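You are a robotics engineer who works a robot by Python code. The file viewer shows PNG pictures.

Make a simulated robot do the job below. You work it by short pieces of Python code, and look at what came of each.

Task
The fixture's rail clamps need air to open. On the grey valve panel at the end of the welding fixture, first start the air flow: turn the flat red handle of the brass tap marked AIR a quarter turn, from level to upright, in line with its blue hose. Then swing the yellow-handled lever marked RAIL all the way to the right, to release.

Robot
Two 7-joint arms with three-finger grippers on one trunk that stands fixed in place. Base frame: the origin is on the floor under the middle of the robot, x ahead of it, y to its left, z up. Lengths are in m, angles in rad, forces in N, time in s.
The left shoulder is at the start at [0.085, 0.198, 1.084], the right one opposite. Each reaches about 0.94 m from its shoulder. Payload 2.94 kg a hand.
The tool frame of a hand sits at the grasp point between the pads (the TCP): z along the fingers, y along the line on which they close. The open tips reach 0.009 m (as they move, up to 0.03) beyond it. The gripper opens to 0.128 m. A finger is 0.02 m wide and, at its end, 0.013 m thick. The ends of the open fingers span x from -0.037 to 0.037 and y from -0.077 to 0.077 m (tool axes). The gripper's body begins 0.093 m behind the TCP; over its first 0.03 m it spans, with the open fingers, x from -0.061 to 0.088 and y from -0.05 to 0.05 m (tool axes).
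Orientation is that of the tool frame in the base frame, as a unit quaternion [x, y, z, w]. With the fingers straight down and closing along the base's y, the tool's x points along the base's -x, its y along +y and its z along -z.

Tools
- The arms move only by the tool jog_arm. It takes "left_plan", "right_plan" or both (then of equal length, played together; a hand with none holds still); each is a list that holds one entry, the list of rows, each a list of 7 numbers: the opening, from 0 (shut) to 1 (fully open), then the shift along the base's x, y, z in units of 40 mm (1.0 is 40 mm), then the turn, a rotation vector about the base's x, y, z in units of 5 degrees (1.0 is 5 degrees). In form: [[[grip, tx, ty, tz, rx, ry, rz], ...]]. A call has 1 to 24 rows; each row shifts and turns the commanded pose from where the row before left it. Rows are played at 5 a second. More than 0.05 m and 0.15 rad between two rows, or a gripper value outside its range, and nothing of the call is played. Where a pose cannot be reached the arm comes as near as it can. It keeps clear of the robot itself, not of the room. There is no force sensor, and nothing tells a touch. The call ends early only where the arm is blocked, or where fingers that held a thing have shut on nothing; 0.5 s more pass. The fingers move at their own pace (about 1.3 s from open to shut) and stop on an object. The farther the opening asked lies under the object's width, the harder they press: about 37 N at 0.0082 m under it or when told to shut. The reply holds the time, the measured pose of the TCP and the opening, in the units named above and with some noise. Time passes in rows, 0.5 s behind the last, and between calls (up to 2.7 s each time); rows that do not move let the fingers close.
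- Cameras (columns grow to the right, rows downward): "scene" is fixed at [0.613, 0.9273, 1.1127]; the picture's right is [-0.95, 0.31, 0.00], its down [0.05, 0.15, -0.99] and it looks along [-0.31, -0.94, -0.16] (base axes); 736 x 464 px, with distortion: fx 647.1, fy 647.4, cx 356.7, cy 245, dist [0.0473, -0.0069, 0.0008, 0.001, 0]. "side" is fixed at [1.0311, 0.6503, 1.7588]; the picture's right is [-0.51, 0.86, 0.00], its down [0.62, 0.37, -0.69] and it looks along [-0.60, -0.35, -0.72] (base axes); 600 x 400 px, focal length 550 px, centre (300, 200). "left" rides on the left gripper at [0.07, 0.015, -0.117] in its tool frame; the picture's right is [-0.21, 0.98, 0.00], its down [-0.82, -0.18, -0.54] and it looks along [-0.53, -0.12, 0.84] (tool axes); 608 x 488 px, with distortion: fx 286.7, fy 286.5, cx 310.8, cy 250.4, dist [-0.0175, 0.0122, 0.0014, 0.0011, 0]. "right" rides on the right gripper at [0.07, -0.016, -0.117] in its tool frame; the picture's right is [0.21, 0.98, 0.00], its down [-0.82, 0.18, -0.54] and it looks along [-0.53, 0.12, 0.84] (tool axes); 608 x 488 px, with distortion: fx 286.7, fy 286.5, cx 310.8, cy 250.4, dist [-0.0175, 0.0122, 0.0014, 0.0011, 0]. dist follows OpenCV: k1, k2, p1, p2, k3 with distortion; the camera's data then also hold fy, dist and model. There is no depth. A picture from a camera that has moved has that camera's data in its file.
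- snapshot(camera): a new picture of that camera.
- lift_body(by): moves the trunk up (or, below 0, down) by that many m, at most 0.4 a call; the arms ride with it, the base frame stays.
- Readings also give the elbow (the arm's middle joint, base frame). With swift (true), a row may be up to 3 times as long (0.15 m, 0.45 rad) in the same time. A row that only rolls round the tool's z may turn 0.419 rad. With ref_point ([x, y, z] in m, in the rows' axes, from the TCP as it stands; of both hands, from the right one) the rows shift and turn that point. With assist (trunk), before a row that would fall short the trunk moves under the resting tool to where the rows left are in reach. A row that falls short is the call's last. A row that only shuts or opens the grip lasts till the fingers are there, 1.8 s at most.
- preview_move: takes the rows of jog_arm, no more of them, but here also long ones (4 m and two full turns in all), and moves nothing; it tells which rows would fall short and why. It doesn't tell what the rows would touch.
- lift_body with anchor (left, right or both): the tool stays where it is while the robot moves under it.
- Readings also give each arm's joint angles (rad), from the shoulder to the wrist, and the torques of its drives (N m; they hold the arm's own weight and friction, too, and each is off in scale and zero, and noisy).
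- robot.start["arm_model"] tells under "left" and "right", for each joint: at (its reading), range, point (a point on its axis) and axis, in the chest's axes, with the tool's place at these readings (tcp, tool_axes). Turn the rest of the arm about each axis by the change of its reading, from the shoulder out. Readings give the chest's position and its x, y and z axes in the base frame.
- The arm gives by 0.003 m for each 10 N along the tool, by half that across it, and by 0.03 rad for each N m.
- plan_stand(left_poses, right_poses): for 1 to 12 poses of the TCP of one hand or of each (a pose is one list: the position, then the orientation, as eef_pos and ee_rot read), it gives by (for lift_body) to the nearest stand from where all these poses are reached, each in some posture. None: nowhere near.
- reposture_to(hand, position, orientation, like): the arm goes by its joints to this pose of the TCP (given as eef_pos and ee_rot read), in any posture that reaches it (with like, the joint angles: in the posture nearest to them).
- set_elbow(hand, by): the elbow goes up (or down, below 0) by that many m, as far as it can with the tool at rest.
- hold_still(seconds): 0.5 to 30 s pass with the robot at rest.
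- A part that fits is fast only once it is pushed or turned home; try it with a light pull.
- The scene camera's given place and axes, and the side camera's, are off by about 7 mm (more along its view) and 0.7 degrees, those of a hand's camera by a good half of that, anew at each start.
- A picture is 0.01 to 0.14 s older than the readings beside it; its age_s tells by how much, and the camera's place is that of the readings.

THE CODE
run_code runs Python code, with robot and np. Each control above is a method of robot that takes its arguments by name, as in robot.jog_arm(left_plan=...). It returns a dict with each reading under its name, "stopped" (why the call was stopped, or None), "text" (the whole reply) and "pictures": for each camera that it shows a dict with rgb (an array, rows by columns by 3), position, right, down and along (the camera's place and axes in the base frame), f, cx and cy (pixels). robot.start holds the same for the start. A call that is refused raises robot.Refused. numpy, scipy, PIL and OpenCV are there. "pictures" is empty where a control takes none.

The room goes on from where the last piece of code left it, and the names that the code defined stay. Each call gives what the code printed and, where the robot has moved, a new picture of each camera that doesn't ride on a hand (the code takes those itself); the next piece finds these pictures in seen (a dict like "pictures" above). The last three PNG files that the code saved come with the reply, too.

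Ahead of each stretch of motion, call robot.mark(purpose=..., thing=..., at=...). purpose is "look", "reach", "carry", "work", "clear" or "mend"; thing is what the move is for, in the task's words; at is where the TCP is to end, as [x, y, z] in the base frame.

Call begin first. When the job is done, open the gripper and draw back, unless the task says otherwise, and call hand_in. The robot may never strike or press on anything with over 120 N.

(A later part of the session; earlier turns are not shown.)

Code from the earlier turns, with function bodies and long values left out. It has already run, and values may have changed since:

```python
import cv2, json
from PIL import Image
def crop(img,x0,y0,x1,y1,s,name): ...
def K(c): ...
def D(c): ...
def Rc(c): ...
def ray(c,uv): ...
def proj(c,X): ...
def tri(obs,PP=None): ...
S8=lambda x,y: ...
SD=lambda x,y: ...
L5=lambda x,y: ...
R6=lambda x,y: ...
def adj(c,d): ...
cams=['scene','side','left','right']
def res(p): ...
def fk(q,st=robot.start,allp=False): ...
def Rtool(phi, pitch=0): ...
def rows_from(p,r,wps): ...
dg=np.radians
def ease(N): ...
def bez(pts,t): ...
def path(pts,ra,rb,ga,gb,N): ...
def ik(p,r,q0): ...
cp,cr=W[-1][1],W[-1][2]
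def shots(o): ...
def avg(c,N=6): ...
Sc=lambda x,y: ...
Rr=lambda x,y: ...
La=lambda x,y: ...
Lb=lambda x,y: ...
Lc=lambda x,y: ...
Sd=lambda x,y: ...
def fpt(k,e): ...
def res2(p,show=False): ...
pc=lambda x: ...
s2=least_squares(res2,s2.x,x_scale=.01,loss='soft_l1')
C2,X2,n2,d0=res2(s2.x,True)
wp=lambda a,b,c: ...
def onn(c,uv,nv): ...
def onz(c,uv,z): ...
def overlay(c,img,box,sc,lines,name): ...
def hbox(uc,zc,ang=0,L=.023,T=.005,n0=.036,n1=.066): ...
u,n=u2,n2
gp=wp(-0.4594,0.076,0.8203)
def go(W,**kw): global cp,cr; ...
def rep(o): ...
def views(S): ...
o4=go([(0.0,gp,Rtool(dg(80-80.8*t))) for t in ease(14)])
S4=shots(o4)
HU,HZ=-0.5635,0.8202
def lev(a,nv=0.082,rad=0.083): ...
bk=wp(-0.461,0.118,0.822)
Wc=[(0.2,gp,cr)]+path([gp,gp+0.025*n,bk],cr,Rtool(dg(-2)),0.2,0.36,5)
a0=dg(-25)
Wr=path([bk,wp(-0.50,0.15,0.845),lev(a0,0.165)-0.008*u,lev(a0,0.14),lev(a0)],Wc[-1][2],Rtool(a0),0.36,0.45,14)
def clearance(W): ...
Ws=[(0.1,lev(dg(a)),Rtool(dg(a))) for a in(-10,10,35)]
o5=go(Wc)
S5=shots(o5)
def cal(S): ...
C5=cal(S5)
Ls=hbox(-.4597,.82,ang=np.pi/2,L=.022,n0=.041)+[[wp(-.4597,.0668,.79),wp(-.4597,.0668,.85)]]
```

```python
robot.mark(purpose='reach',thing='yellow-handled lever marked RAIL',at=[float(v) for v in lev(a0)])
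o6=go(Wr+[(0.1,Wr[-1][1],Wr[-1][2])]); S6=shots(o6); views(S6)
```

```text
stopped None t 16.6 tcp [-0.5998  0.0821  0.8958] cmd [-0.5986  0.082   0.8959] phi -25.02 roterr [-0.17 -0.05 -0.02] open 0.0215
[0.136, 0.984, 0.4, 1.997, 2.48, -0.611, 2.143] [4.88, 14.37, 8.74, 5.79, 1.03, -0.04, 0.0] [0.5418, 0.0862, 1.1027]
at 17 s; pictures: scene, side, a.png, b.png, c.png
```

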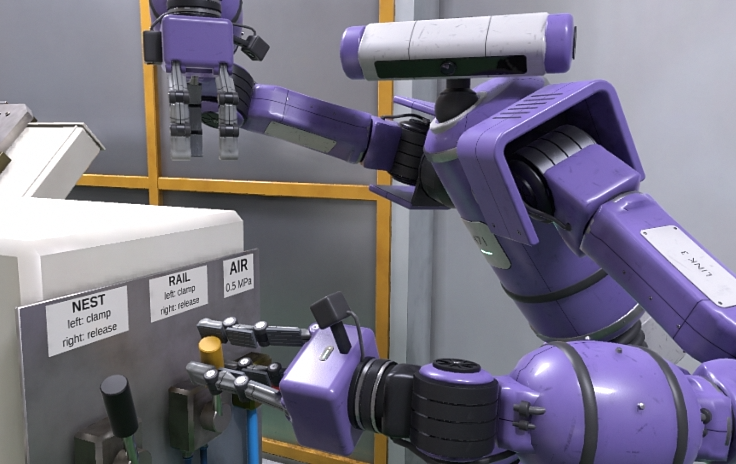

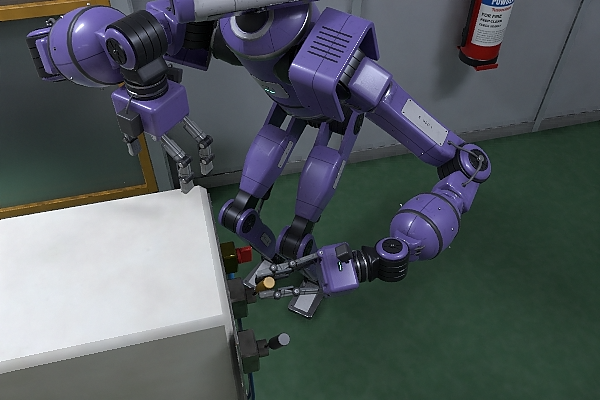

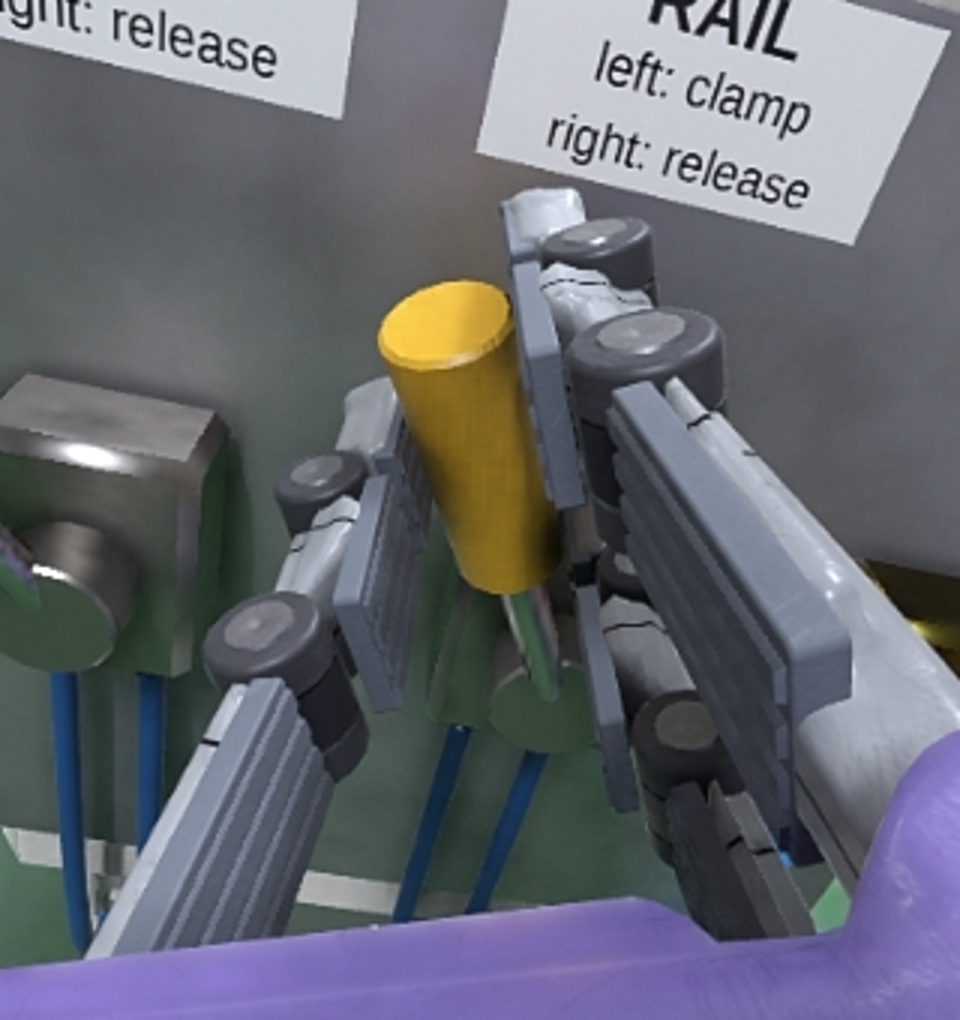

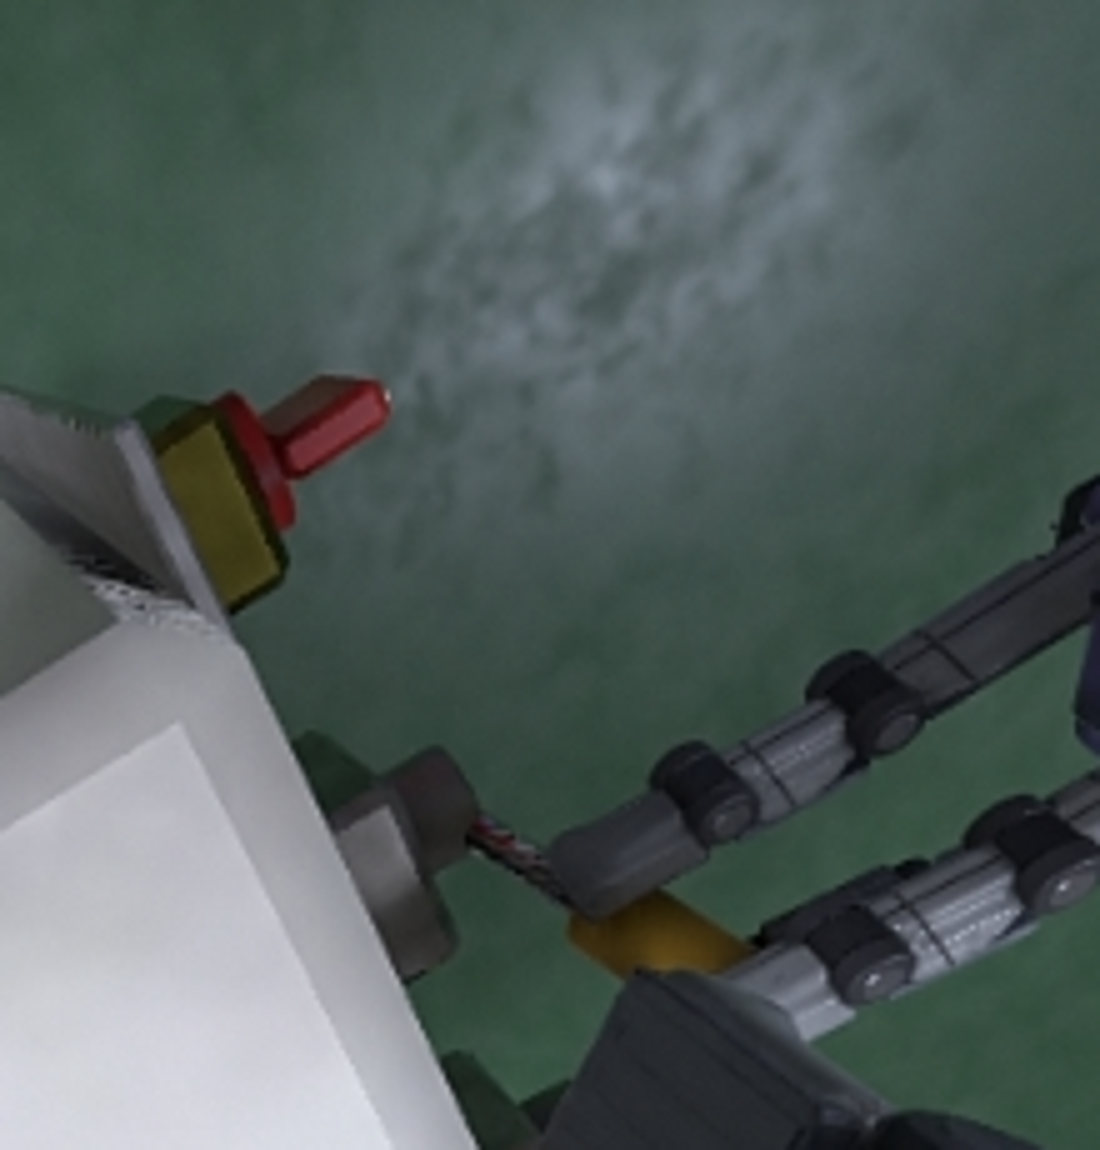

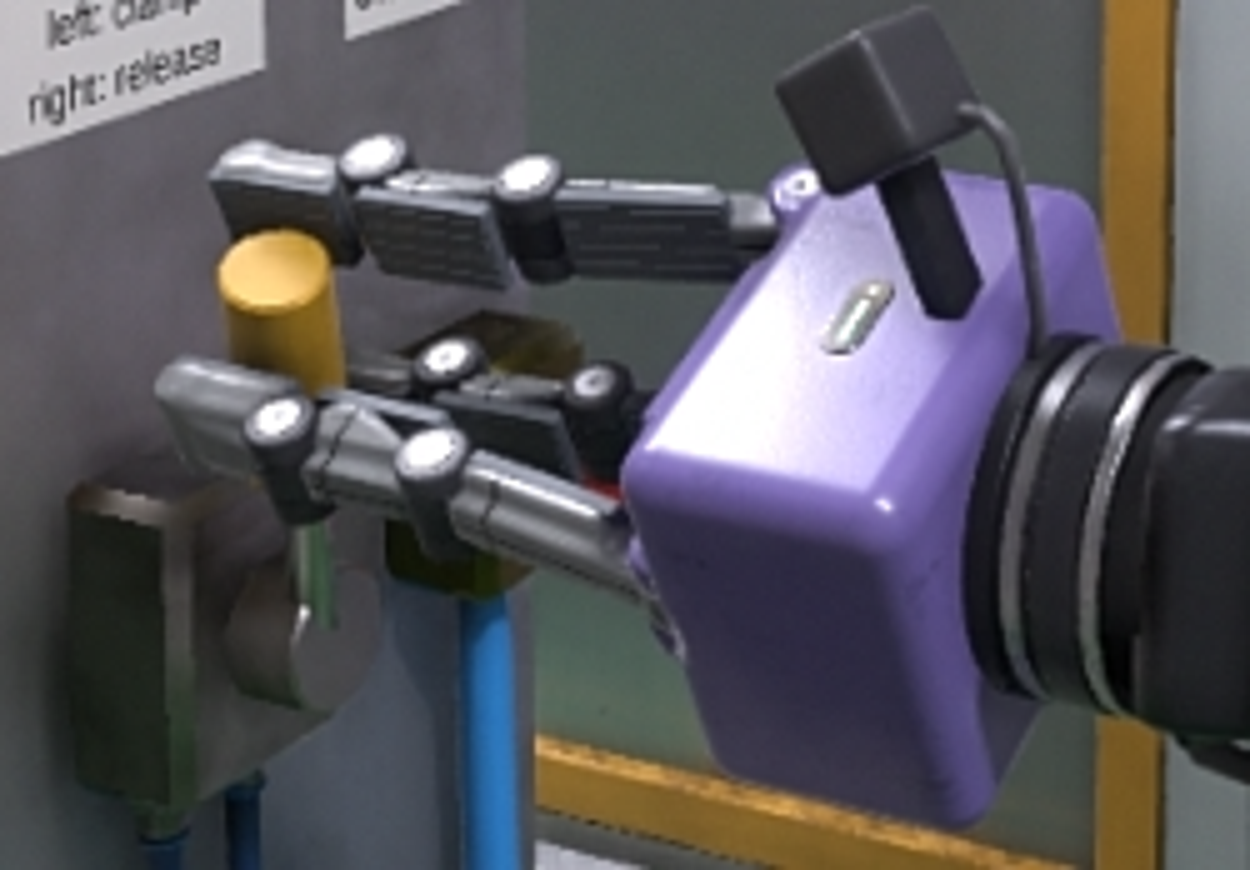

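```python
robot.mark(purpose='work',thing='yellow-handled lever marked RAIL',at=[float(v) for v in lev(dg(25))])
o7=go([(0.1,lev(dg(-25+50*t)),Rtool(dg(-25+50*t))) for t in ease(12)]); S7=shots(o7); views(S7)
def levang(o):
    p=pc(np.array(o['left_eef_pos']));return np.degrees(np.arctan2(p[0]-HU,p[2]-HZ)).round(2),np.hypot(p[0]-HU,p[2]-HZ).round(4)
print(levang(o6),levang(o7))
```

```text
stopped None t 19.3 tcp [-0.5279  0.0821  0.8965] cmd [-0.5284  0.082   0.8959] phi 24.78 roterr [-0.03 -0.15 -0.22] open 0.0215
[0.087, 0.764, 0.457, 2.218, 2.122, -0.634, 1.536] [1.99, 11.81, 7.05, 7.8, 1.11, 0.53, -0.08] [0.542, 0.0862, 1.1027]
(np.float64(-25.65), np.float64(0.0839)) (np.float64(25.01), np.float64(0.0842))
at 19 s; pictures: scene, side, a.png, b.png, c.png
```

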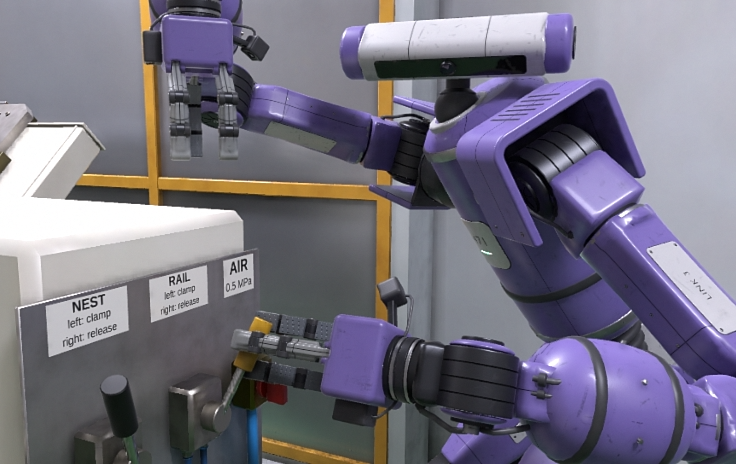

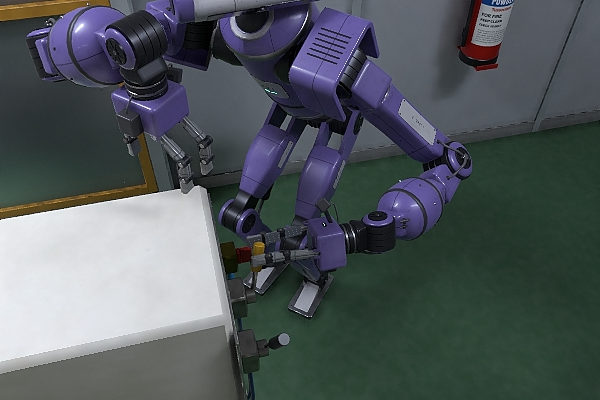

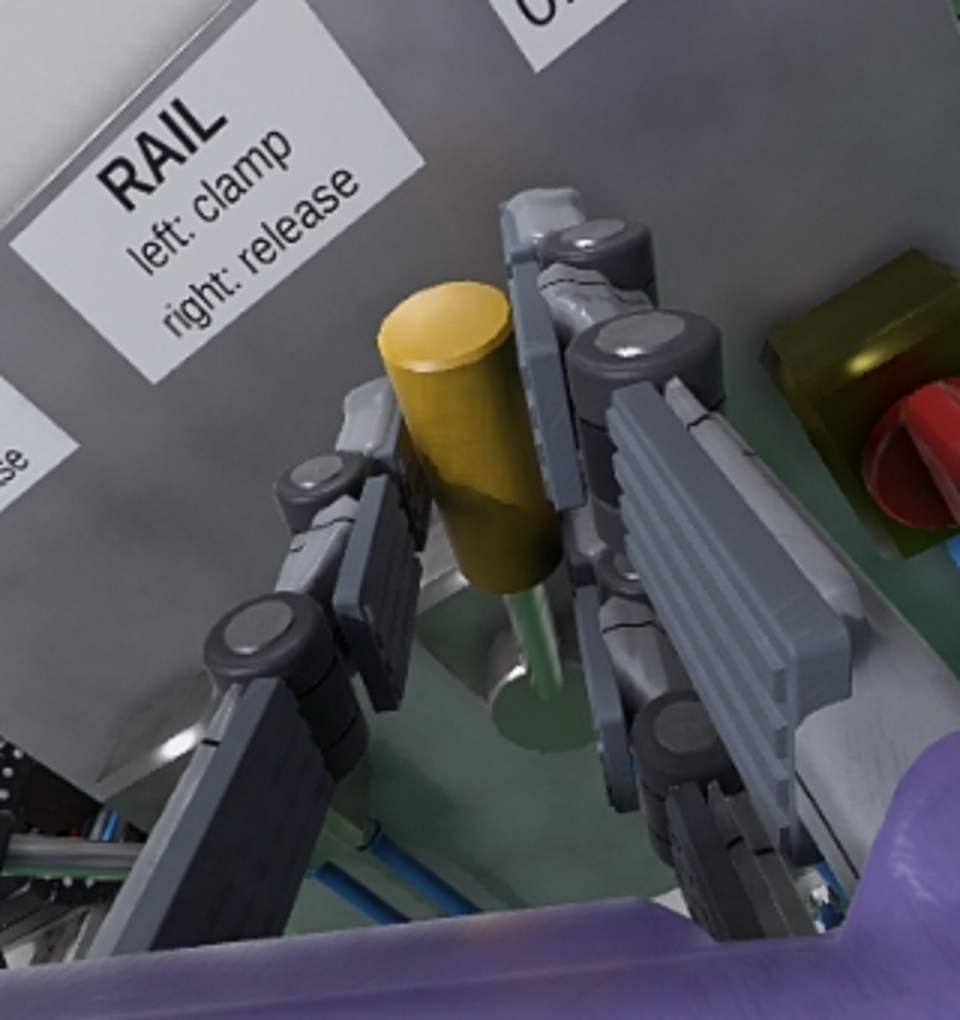

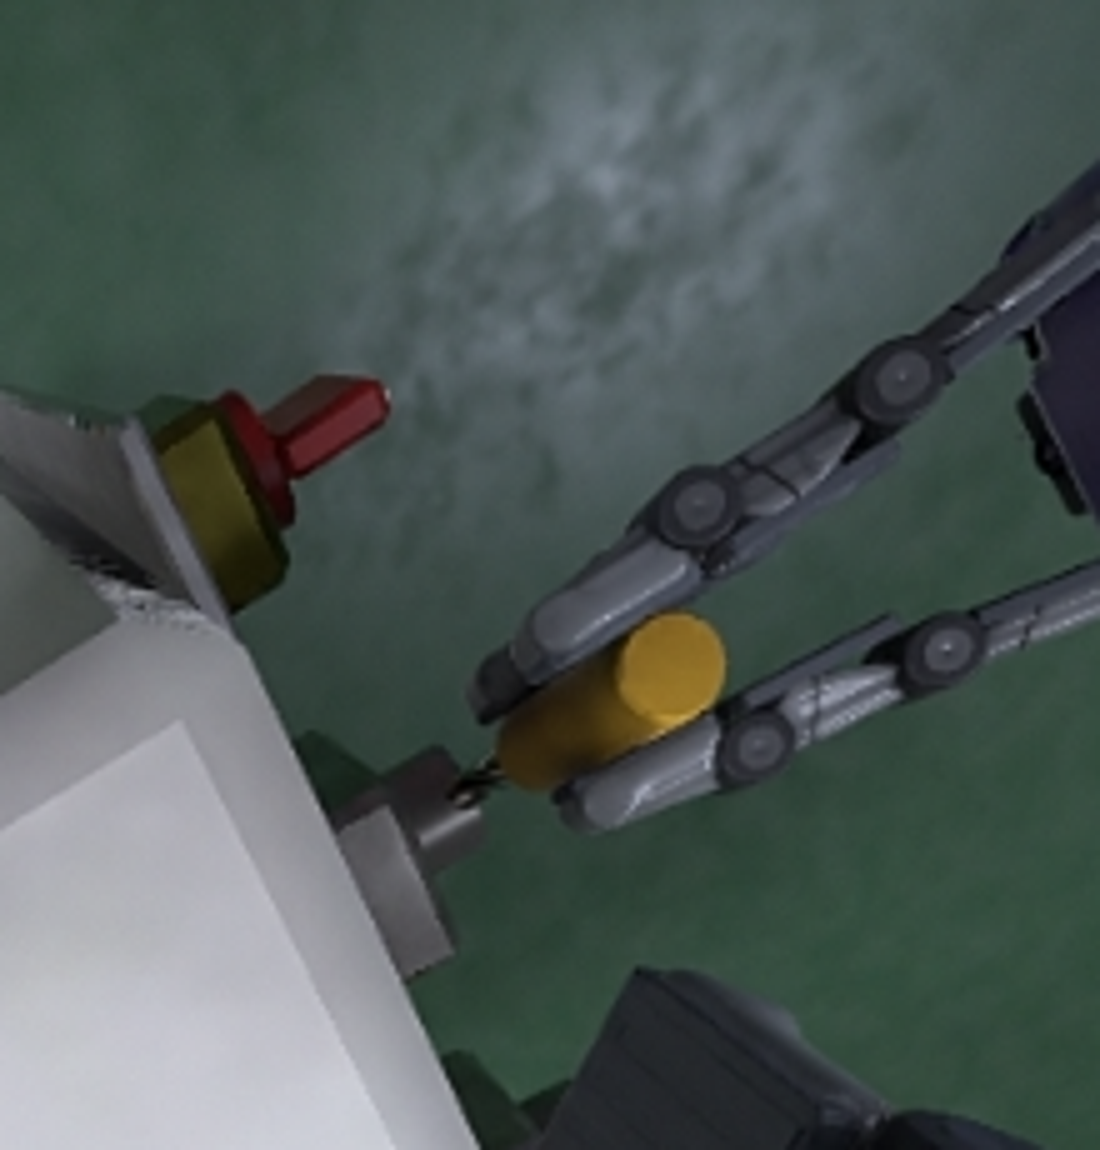

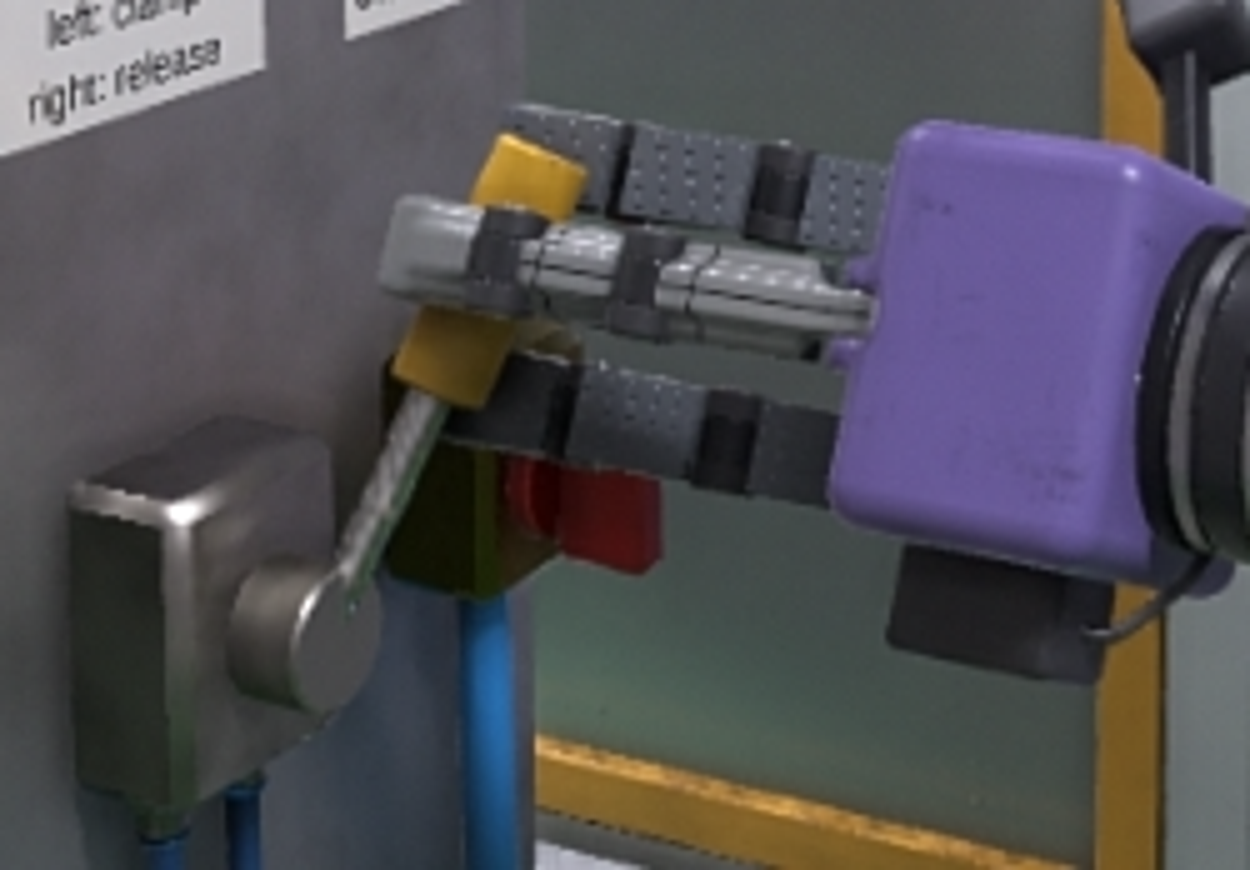

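```python
robot.mark(purpose='work',thing='yellow-handled lever marked RAIL',at=[float(v) for v in lev(dg(27.5))])
o8=go([(0.1,lev(dg(a)),Rtool(dg(a))) for a in(26.3,27.5)]); S8=shots(o8)
print(levang(o8))
def sbs(Ss,c,box,sc,name):
    x0,y0,x1,y1=box
    Image.fromarray(np.hstack([np.array(Image.fromarray(S[c]['rgb'][y0:y1,x0:x1]).resize(((x1-x0)*sc,(y1-y0)*sc),Image.BICUBIC)) for S in Ss])).save(name)
sbs([S7,S8],'right',(420,90,510,180),8,'a.png')
sbs([S7,S8],'scene',(195,300,295,440),7,'b.png')
def ycen(S,c='right'):
    h=cv2.cvtColor(S[c]['rgb'],cv2.COLOR_RGB2HSV)
    m=((h[...,0]>12)&(h[...,0]<30)&(h[...,1]>130)&(h[...,2]>115)).astype(np.uint8)
    k,l,stt,ce=cv2.connectedComponentsWithStats(m);i=1+np.argmax(stt[1:,4])
    p=onn(cal(S)[c],ce[i]+.5,0.0776)
    o,d=ray(cal(S)[c],ce[i]+.5)
    A=np.arange(15,40,.05);e=[np.linalg.norm(np.cross(wp(HU+.1096*np.sin(dg(a)),.0776,HZ+.1096*np.cos(dg(a)))-o,d)) for a in A]
    return ce[i].round(2),stt[i,4],A[np.argmin(e)].round(2),np.round(min(e),4)
print(ycen(S7),ycen(S8))
```

```text
stopped None t 20.0 tcp [-0.5278  0.0821  0.8963] cmd [-0.5252  0.082   0.8943] phi 25.34 roterr [-0.01 -0.04 -2.16] open 0.0218
[0.089, 0.761, 0.457, 2.22, 2.119, -0.634, 1.527] [0.5, 11.29, 4.31, 9.76, -0.11, -1.63, -1.07] [0.5434, 0.0875, 1.1015]
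(np.float64(25.13), np.float64(0.0841))
(array([473.86, 133.73]), np.int32(351), np.float64(23.6), np.float64(0.0032)) (array([473.34, 133.59]), np.int32(374), np.float64(23.55), np.float64(0.0019))
at 20 s; pictures: scene, side, a.png, b.png
```

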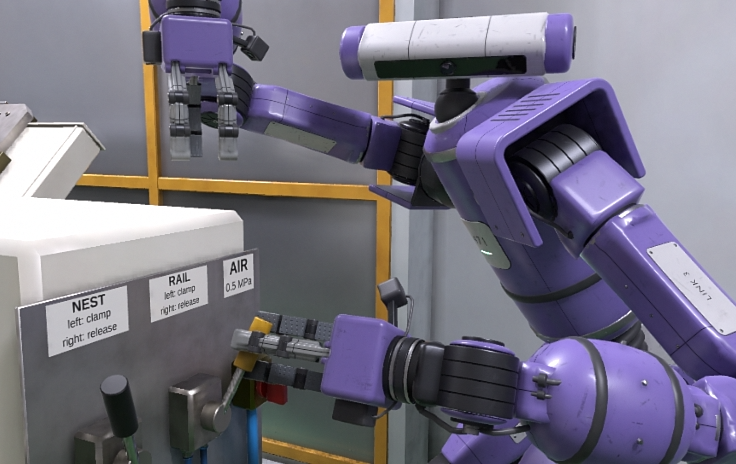

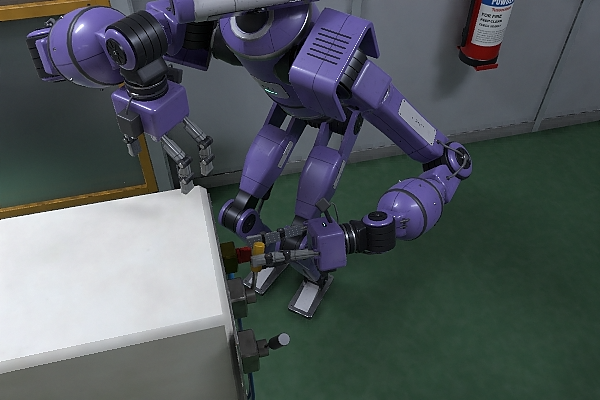

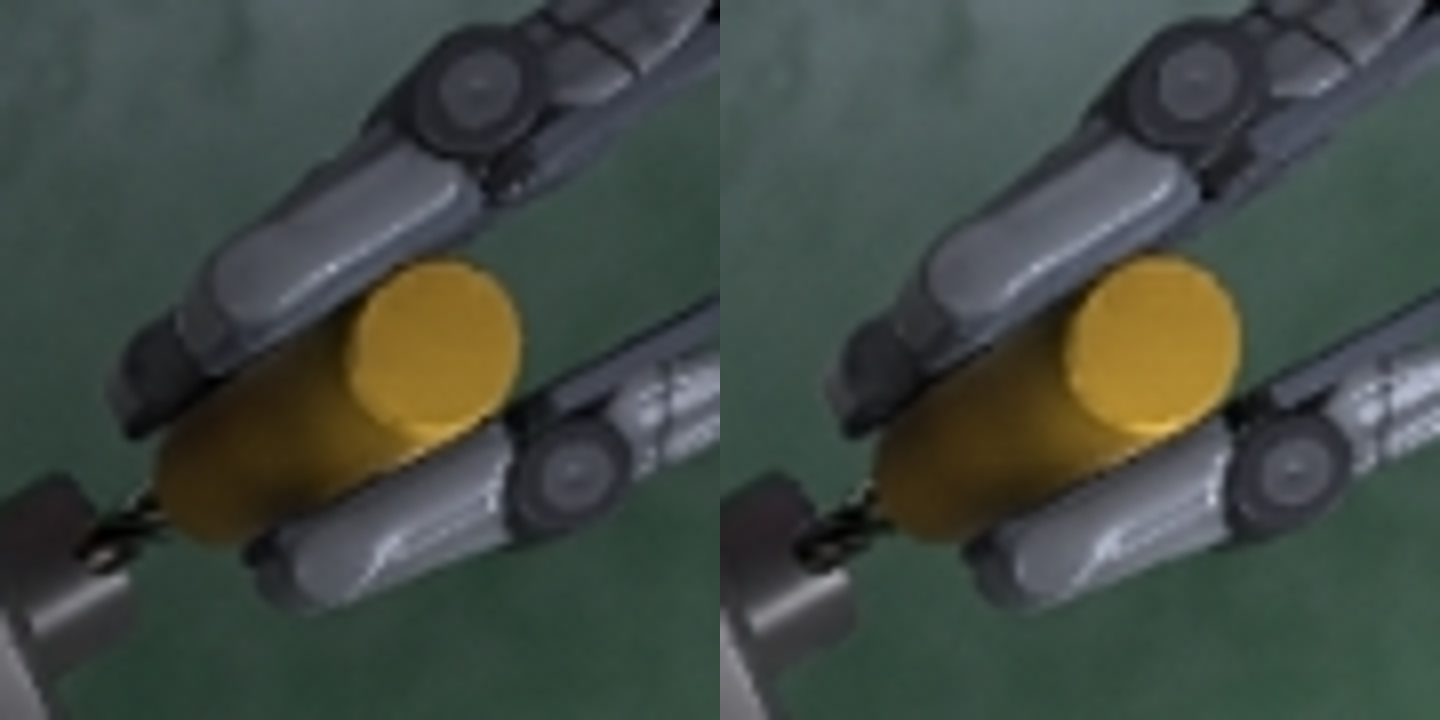

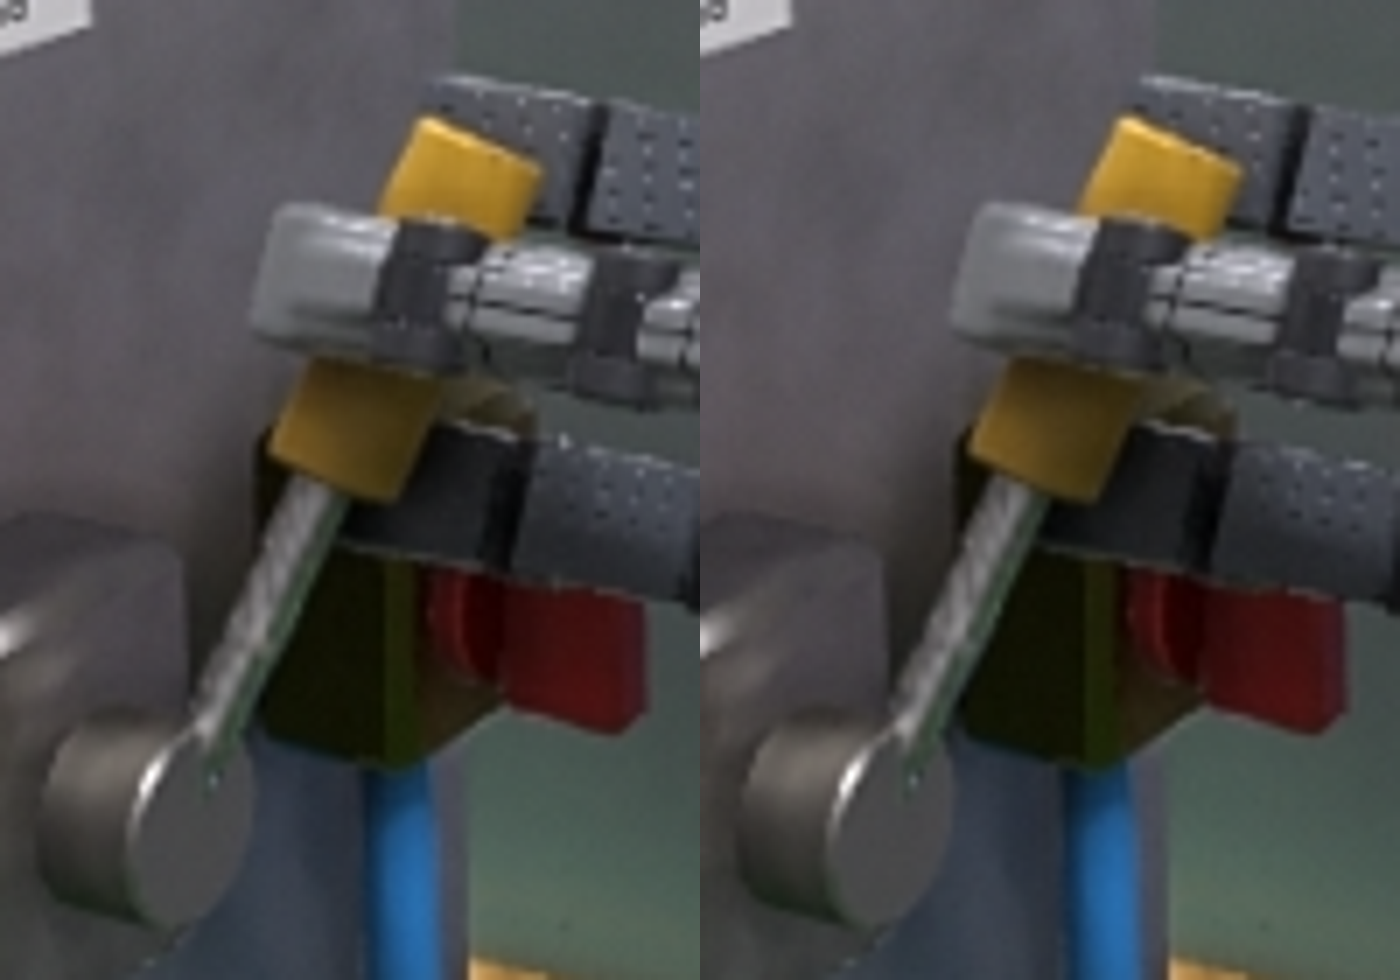

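```python
end=lev(dg(25.5),0.20)+np.array([0,0,0.015])
robot.mark(purpose='clear',thing='yellow-handled lever marked RAIL',at=[float(v) for v in end])
Wq=path([cp,cp+0.06*n,end],cr,cr,0.35,0.35,9)
Wq=[(0.35,cp,cr)]+[(float(np.clip(0.35+(pc(p)[1]-0.105)/0.075*0.65,0.35,1)),p,r) for g_,p,r in Wq]
print(robot.preview_move(left_plan=[rows_from(cp,cr,Wq)])['text'])
o9=go(Wq); S9=shots(o9)
crop(S9['left']['rgb'],0,0,608,488,2,'a.png')
sbs([S8,S9],'scene',(195,300,295,440),7,'b.png')
sbs([S7,S9],'right',(360,50,520,190),5,'c.png')
```

```text
every row is in reach
stopped None t 23.0 tcp [-0.5293  0.2032  0.9112] cmd [-0.5278  0.2     0.9106] phi 27.95 roterr [-0.06  0.16  0.45] open 0.1281
[-0.101, 0.628, 0.771, 2.175, 2.344, -0.958, 1.361] [-2.27, 10.61, 6.45, 6.21, 1.32, 0.25, -0.04] [0.5433, 0.0874, 1.1035]
at 23 s; pictures: scene, side, a.png, b.png, c.png
```

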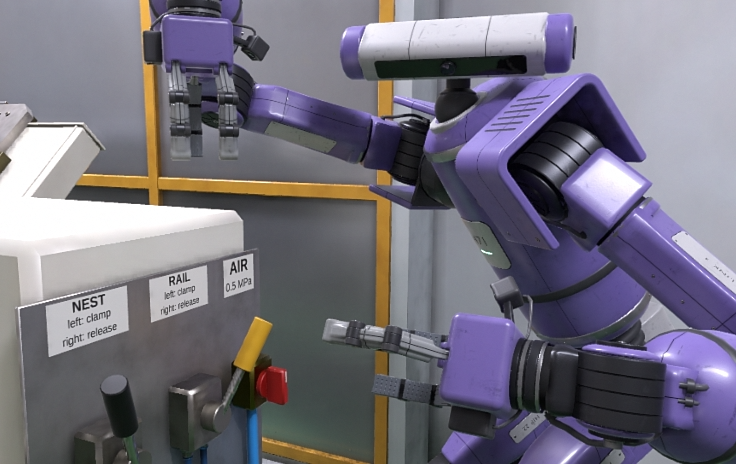

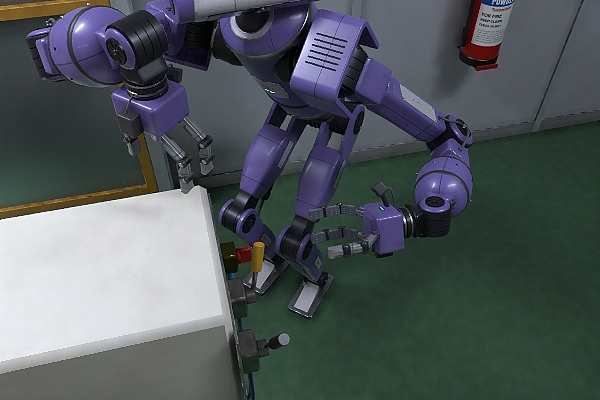

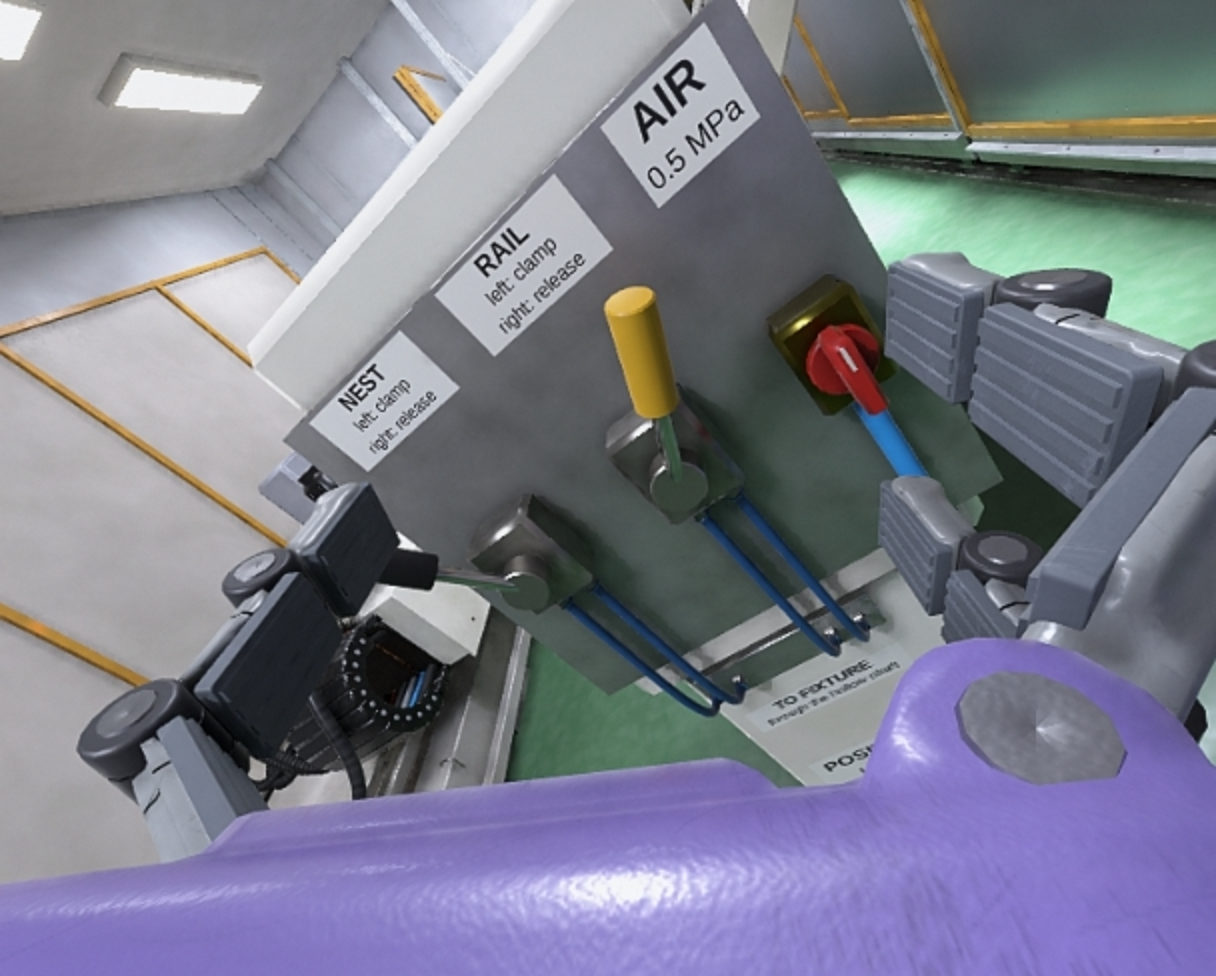

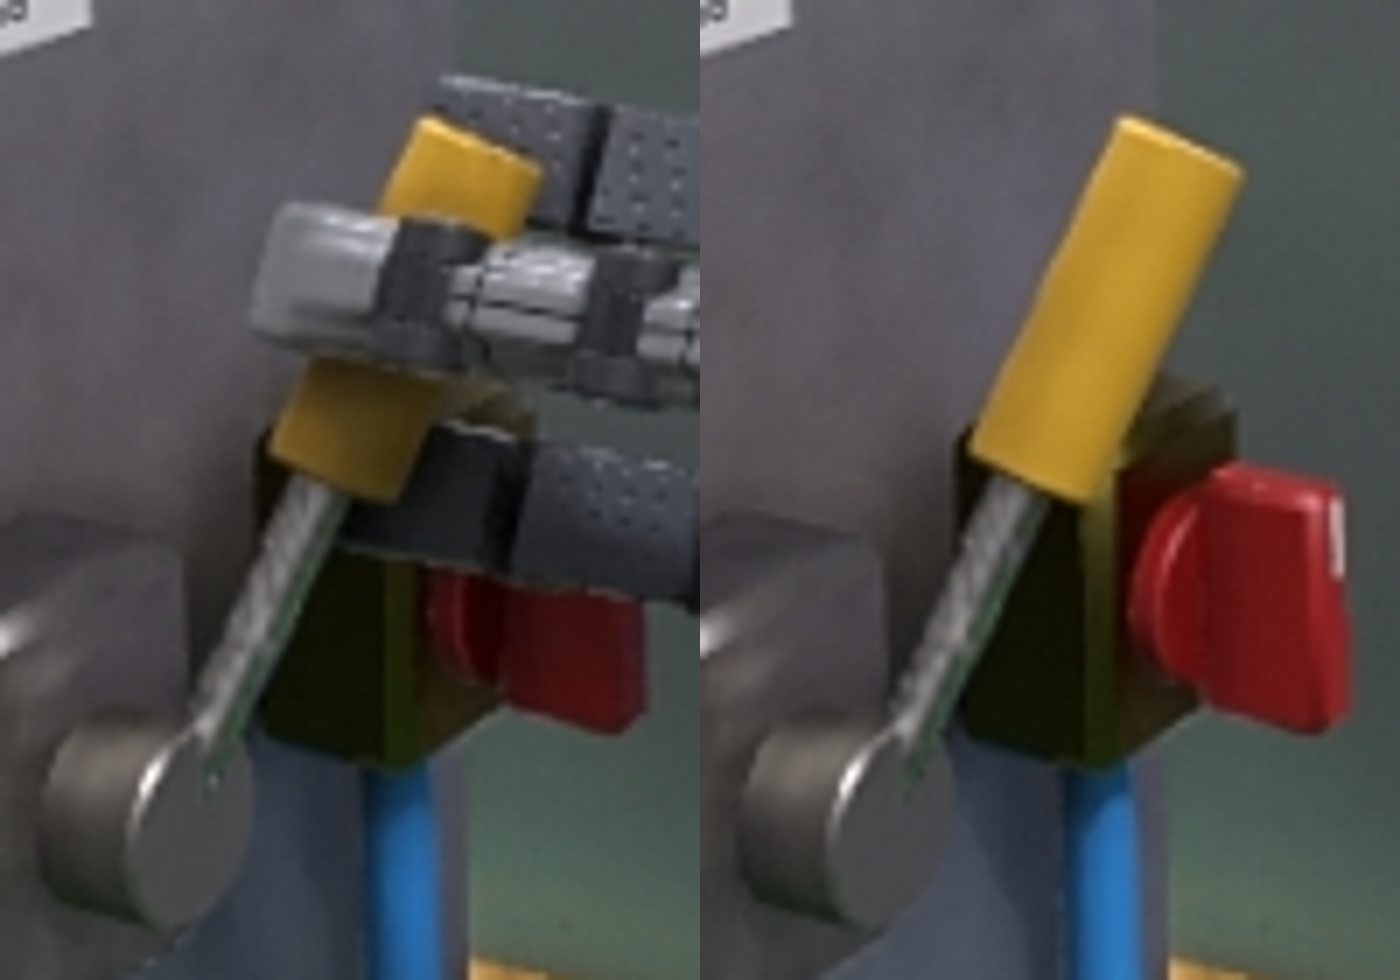

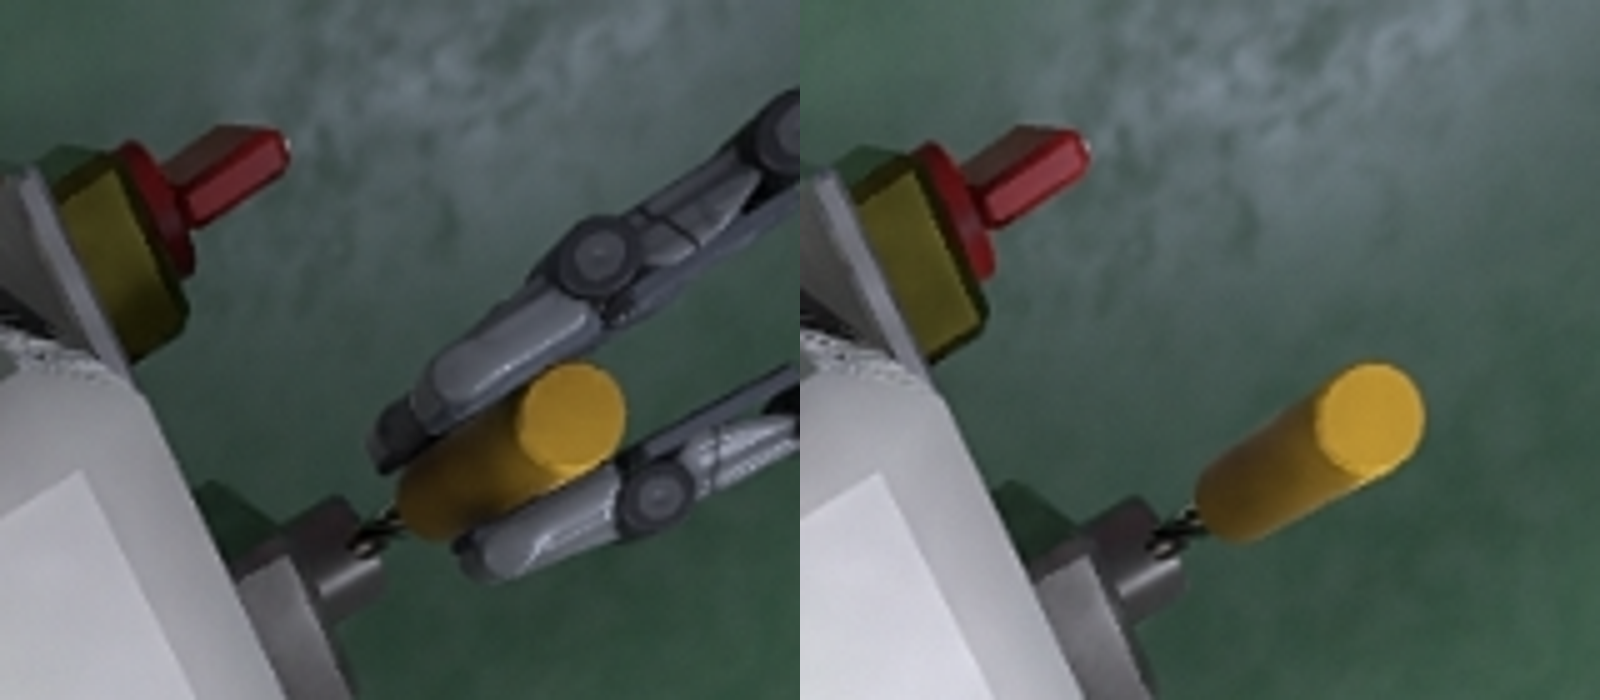

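Request:
hand_in()

```text
Handed in.
```

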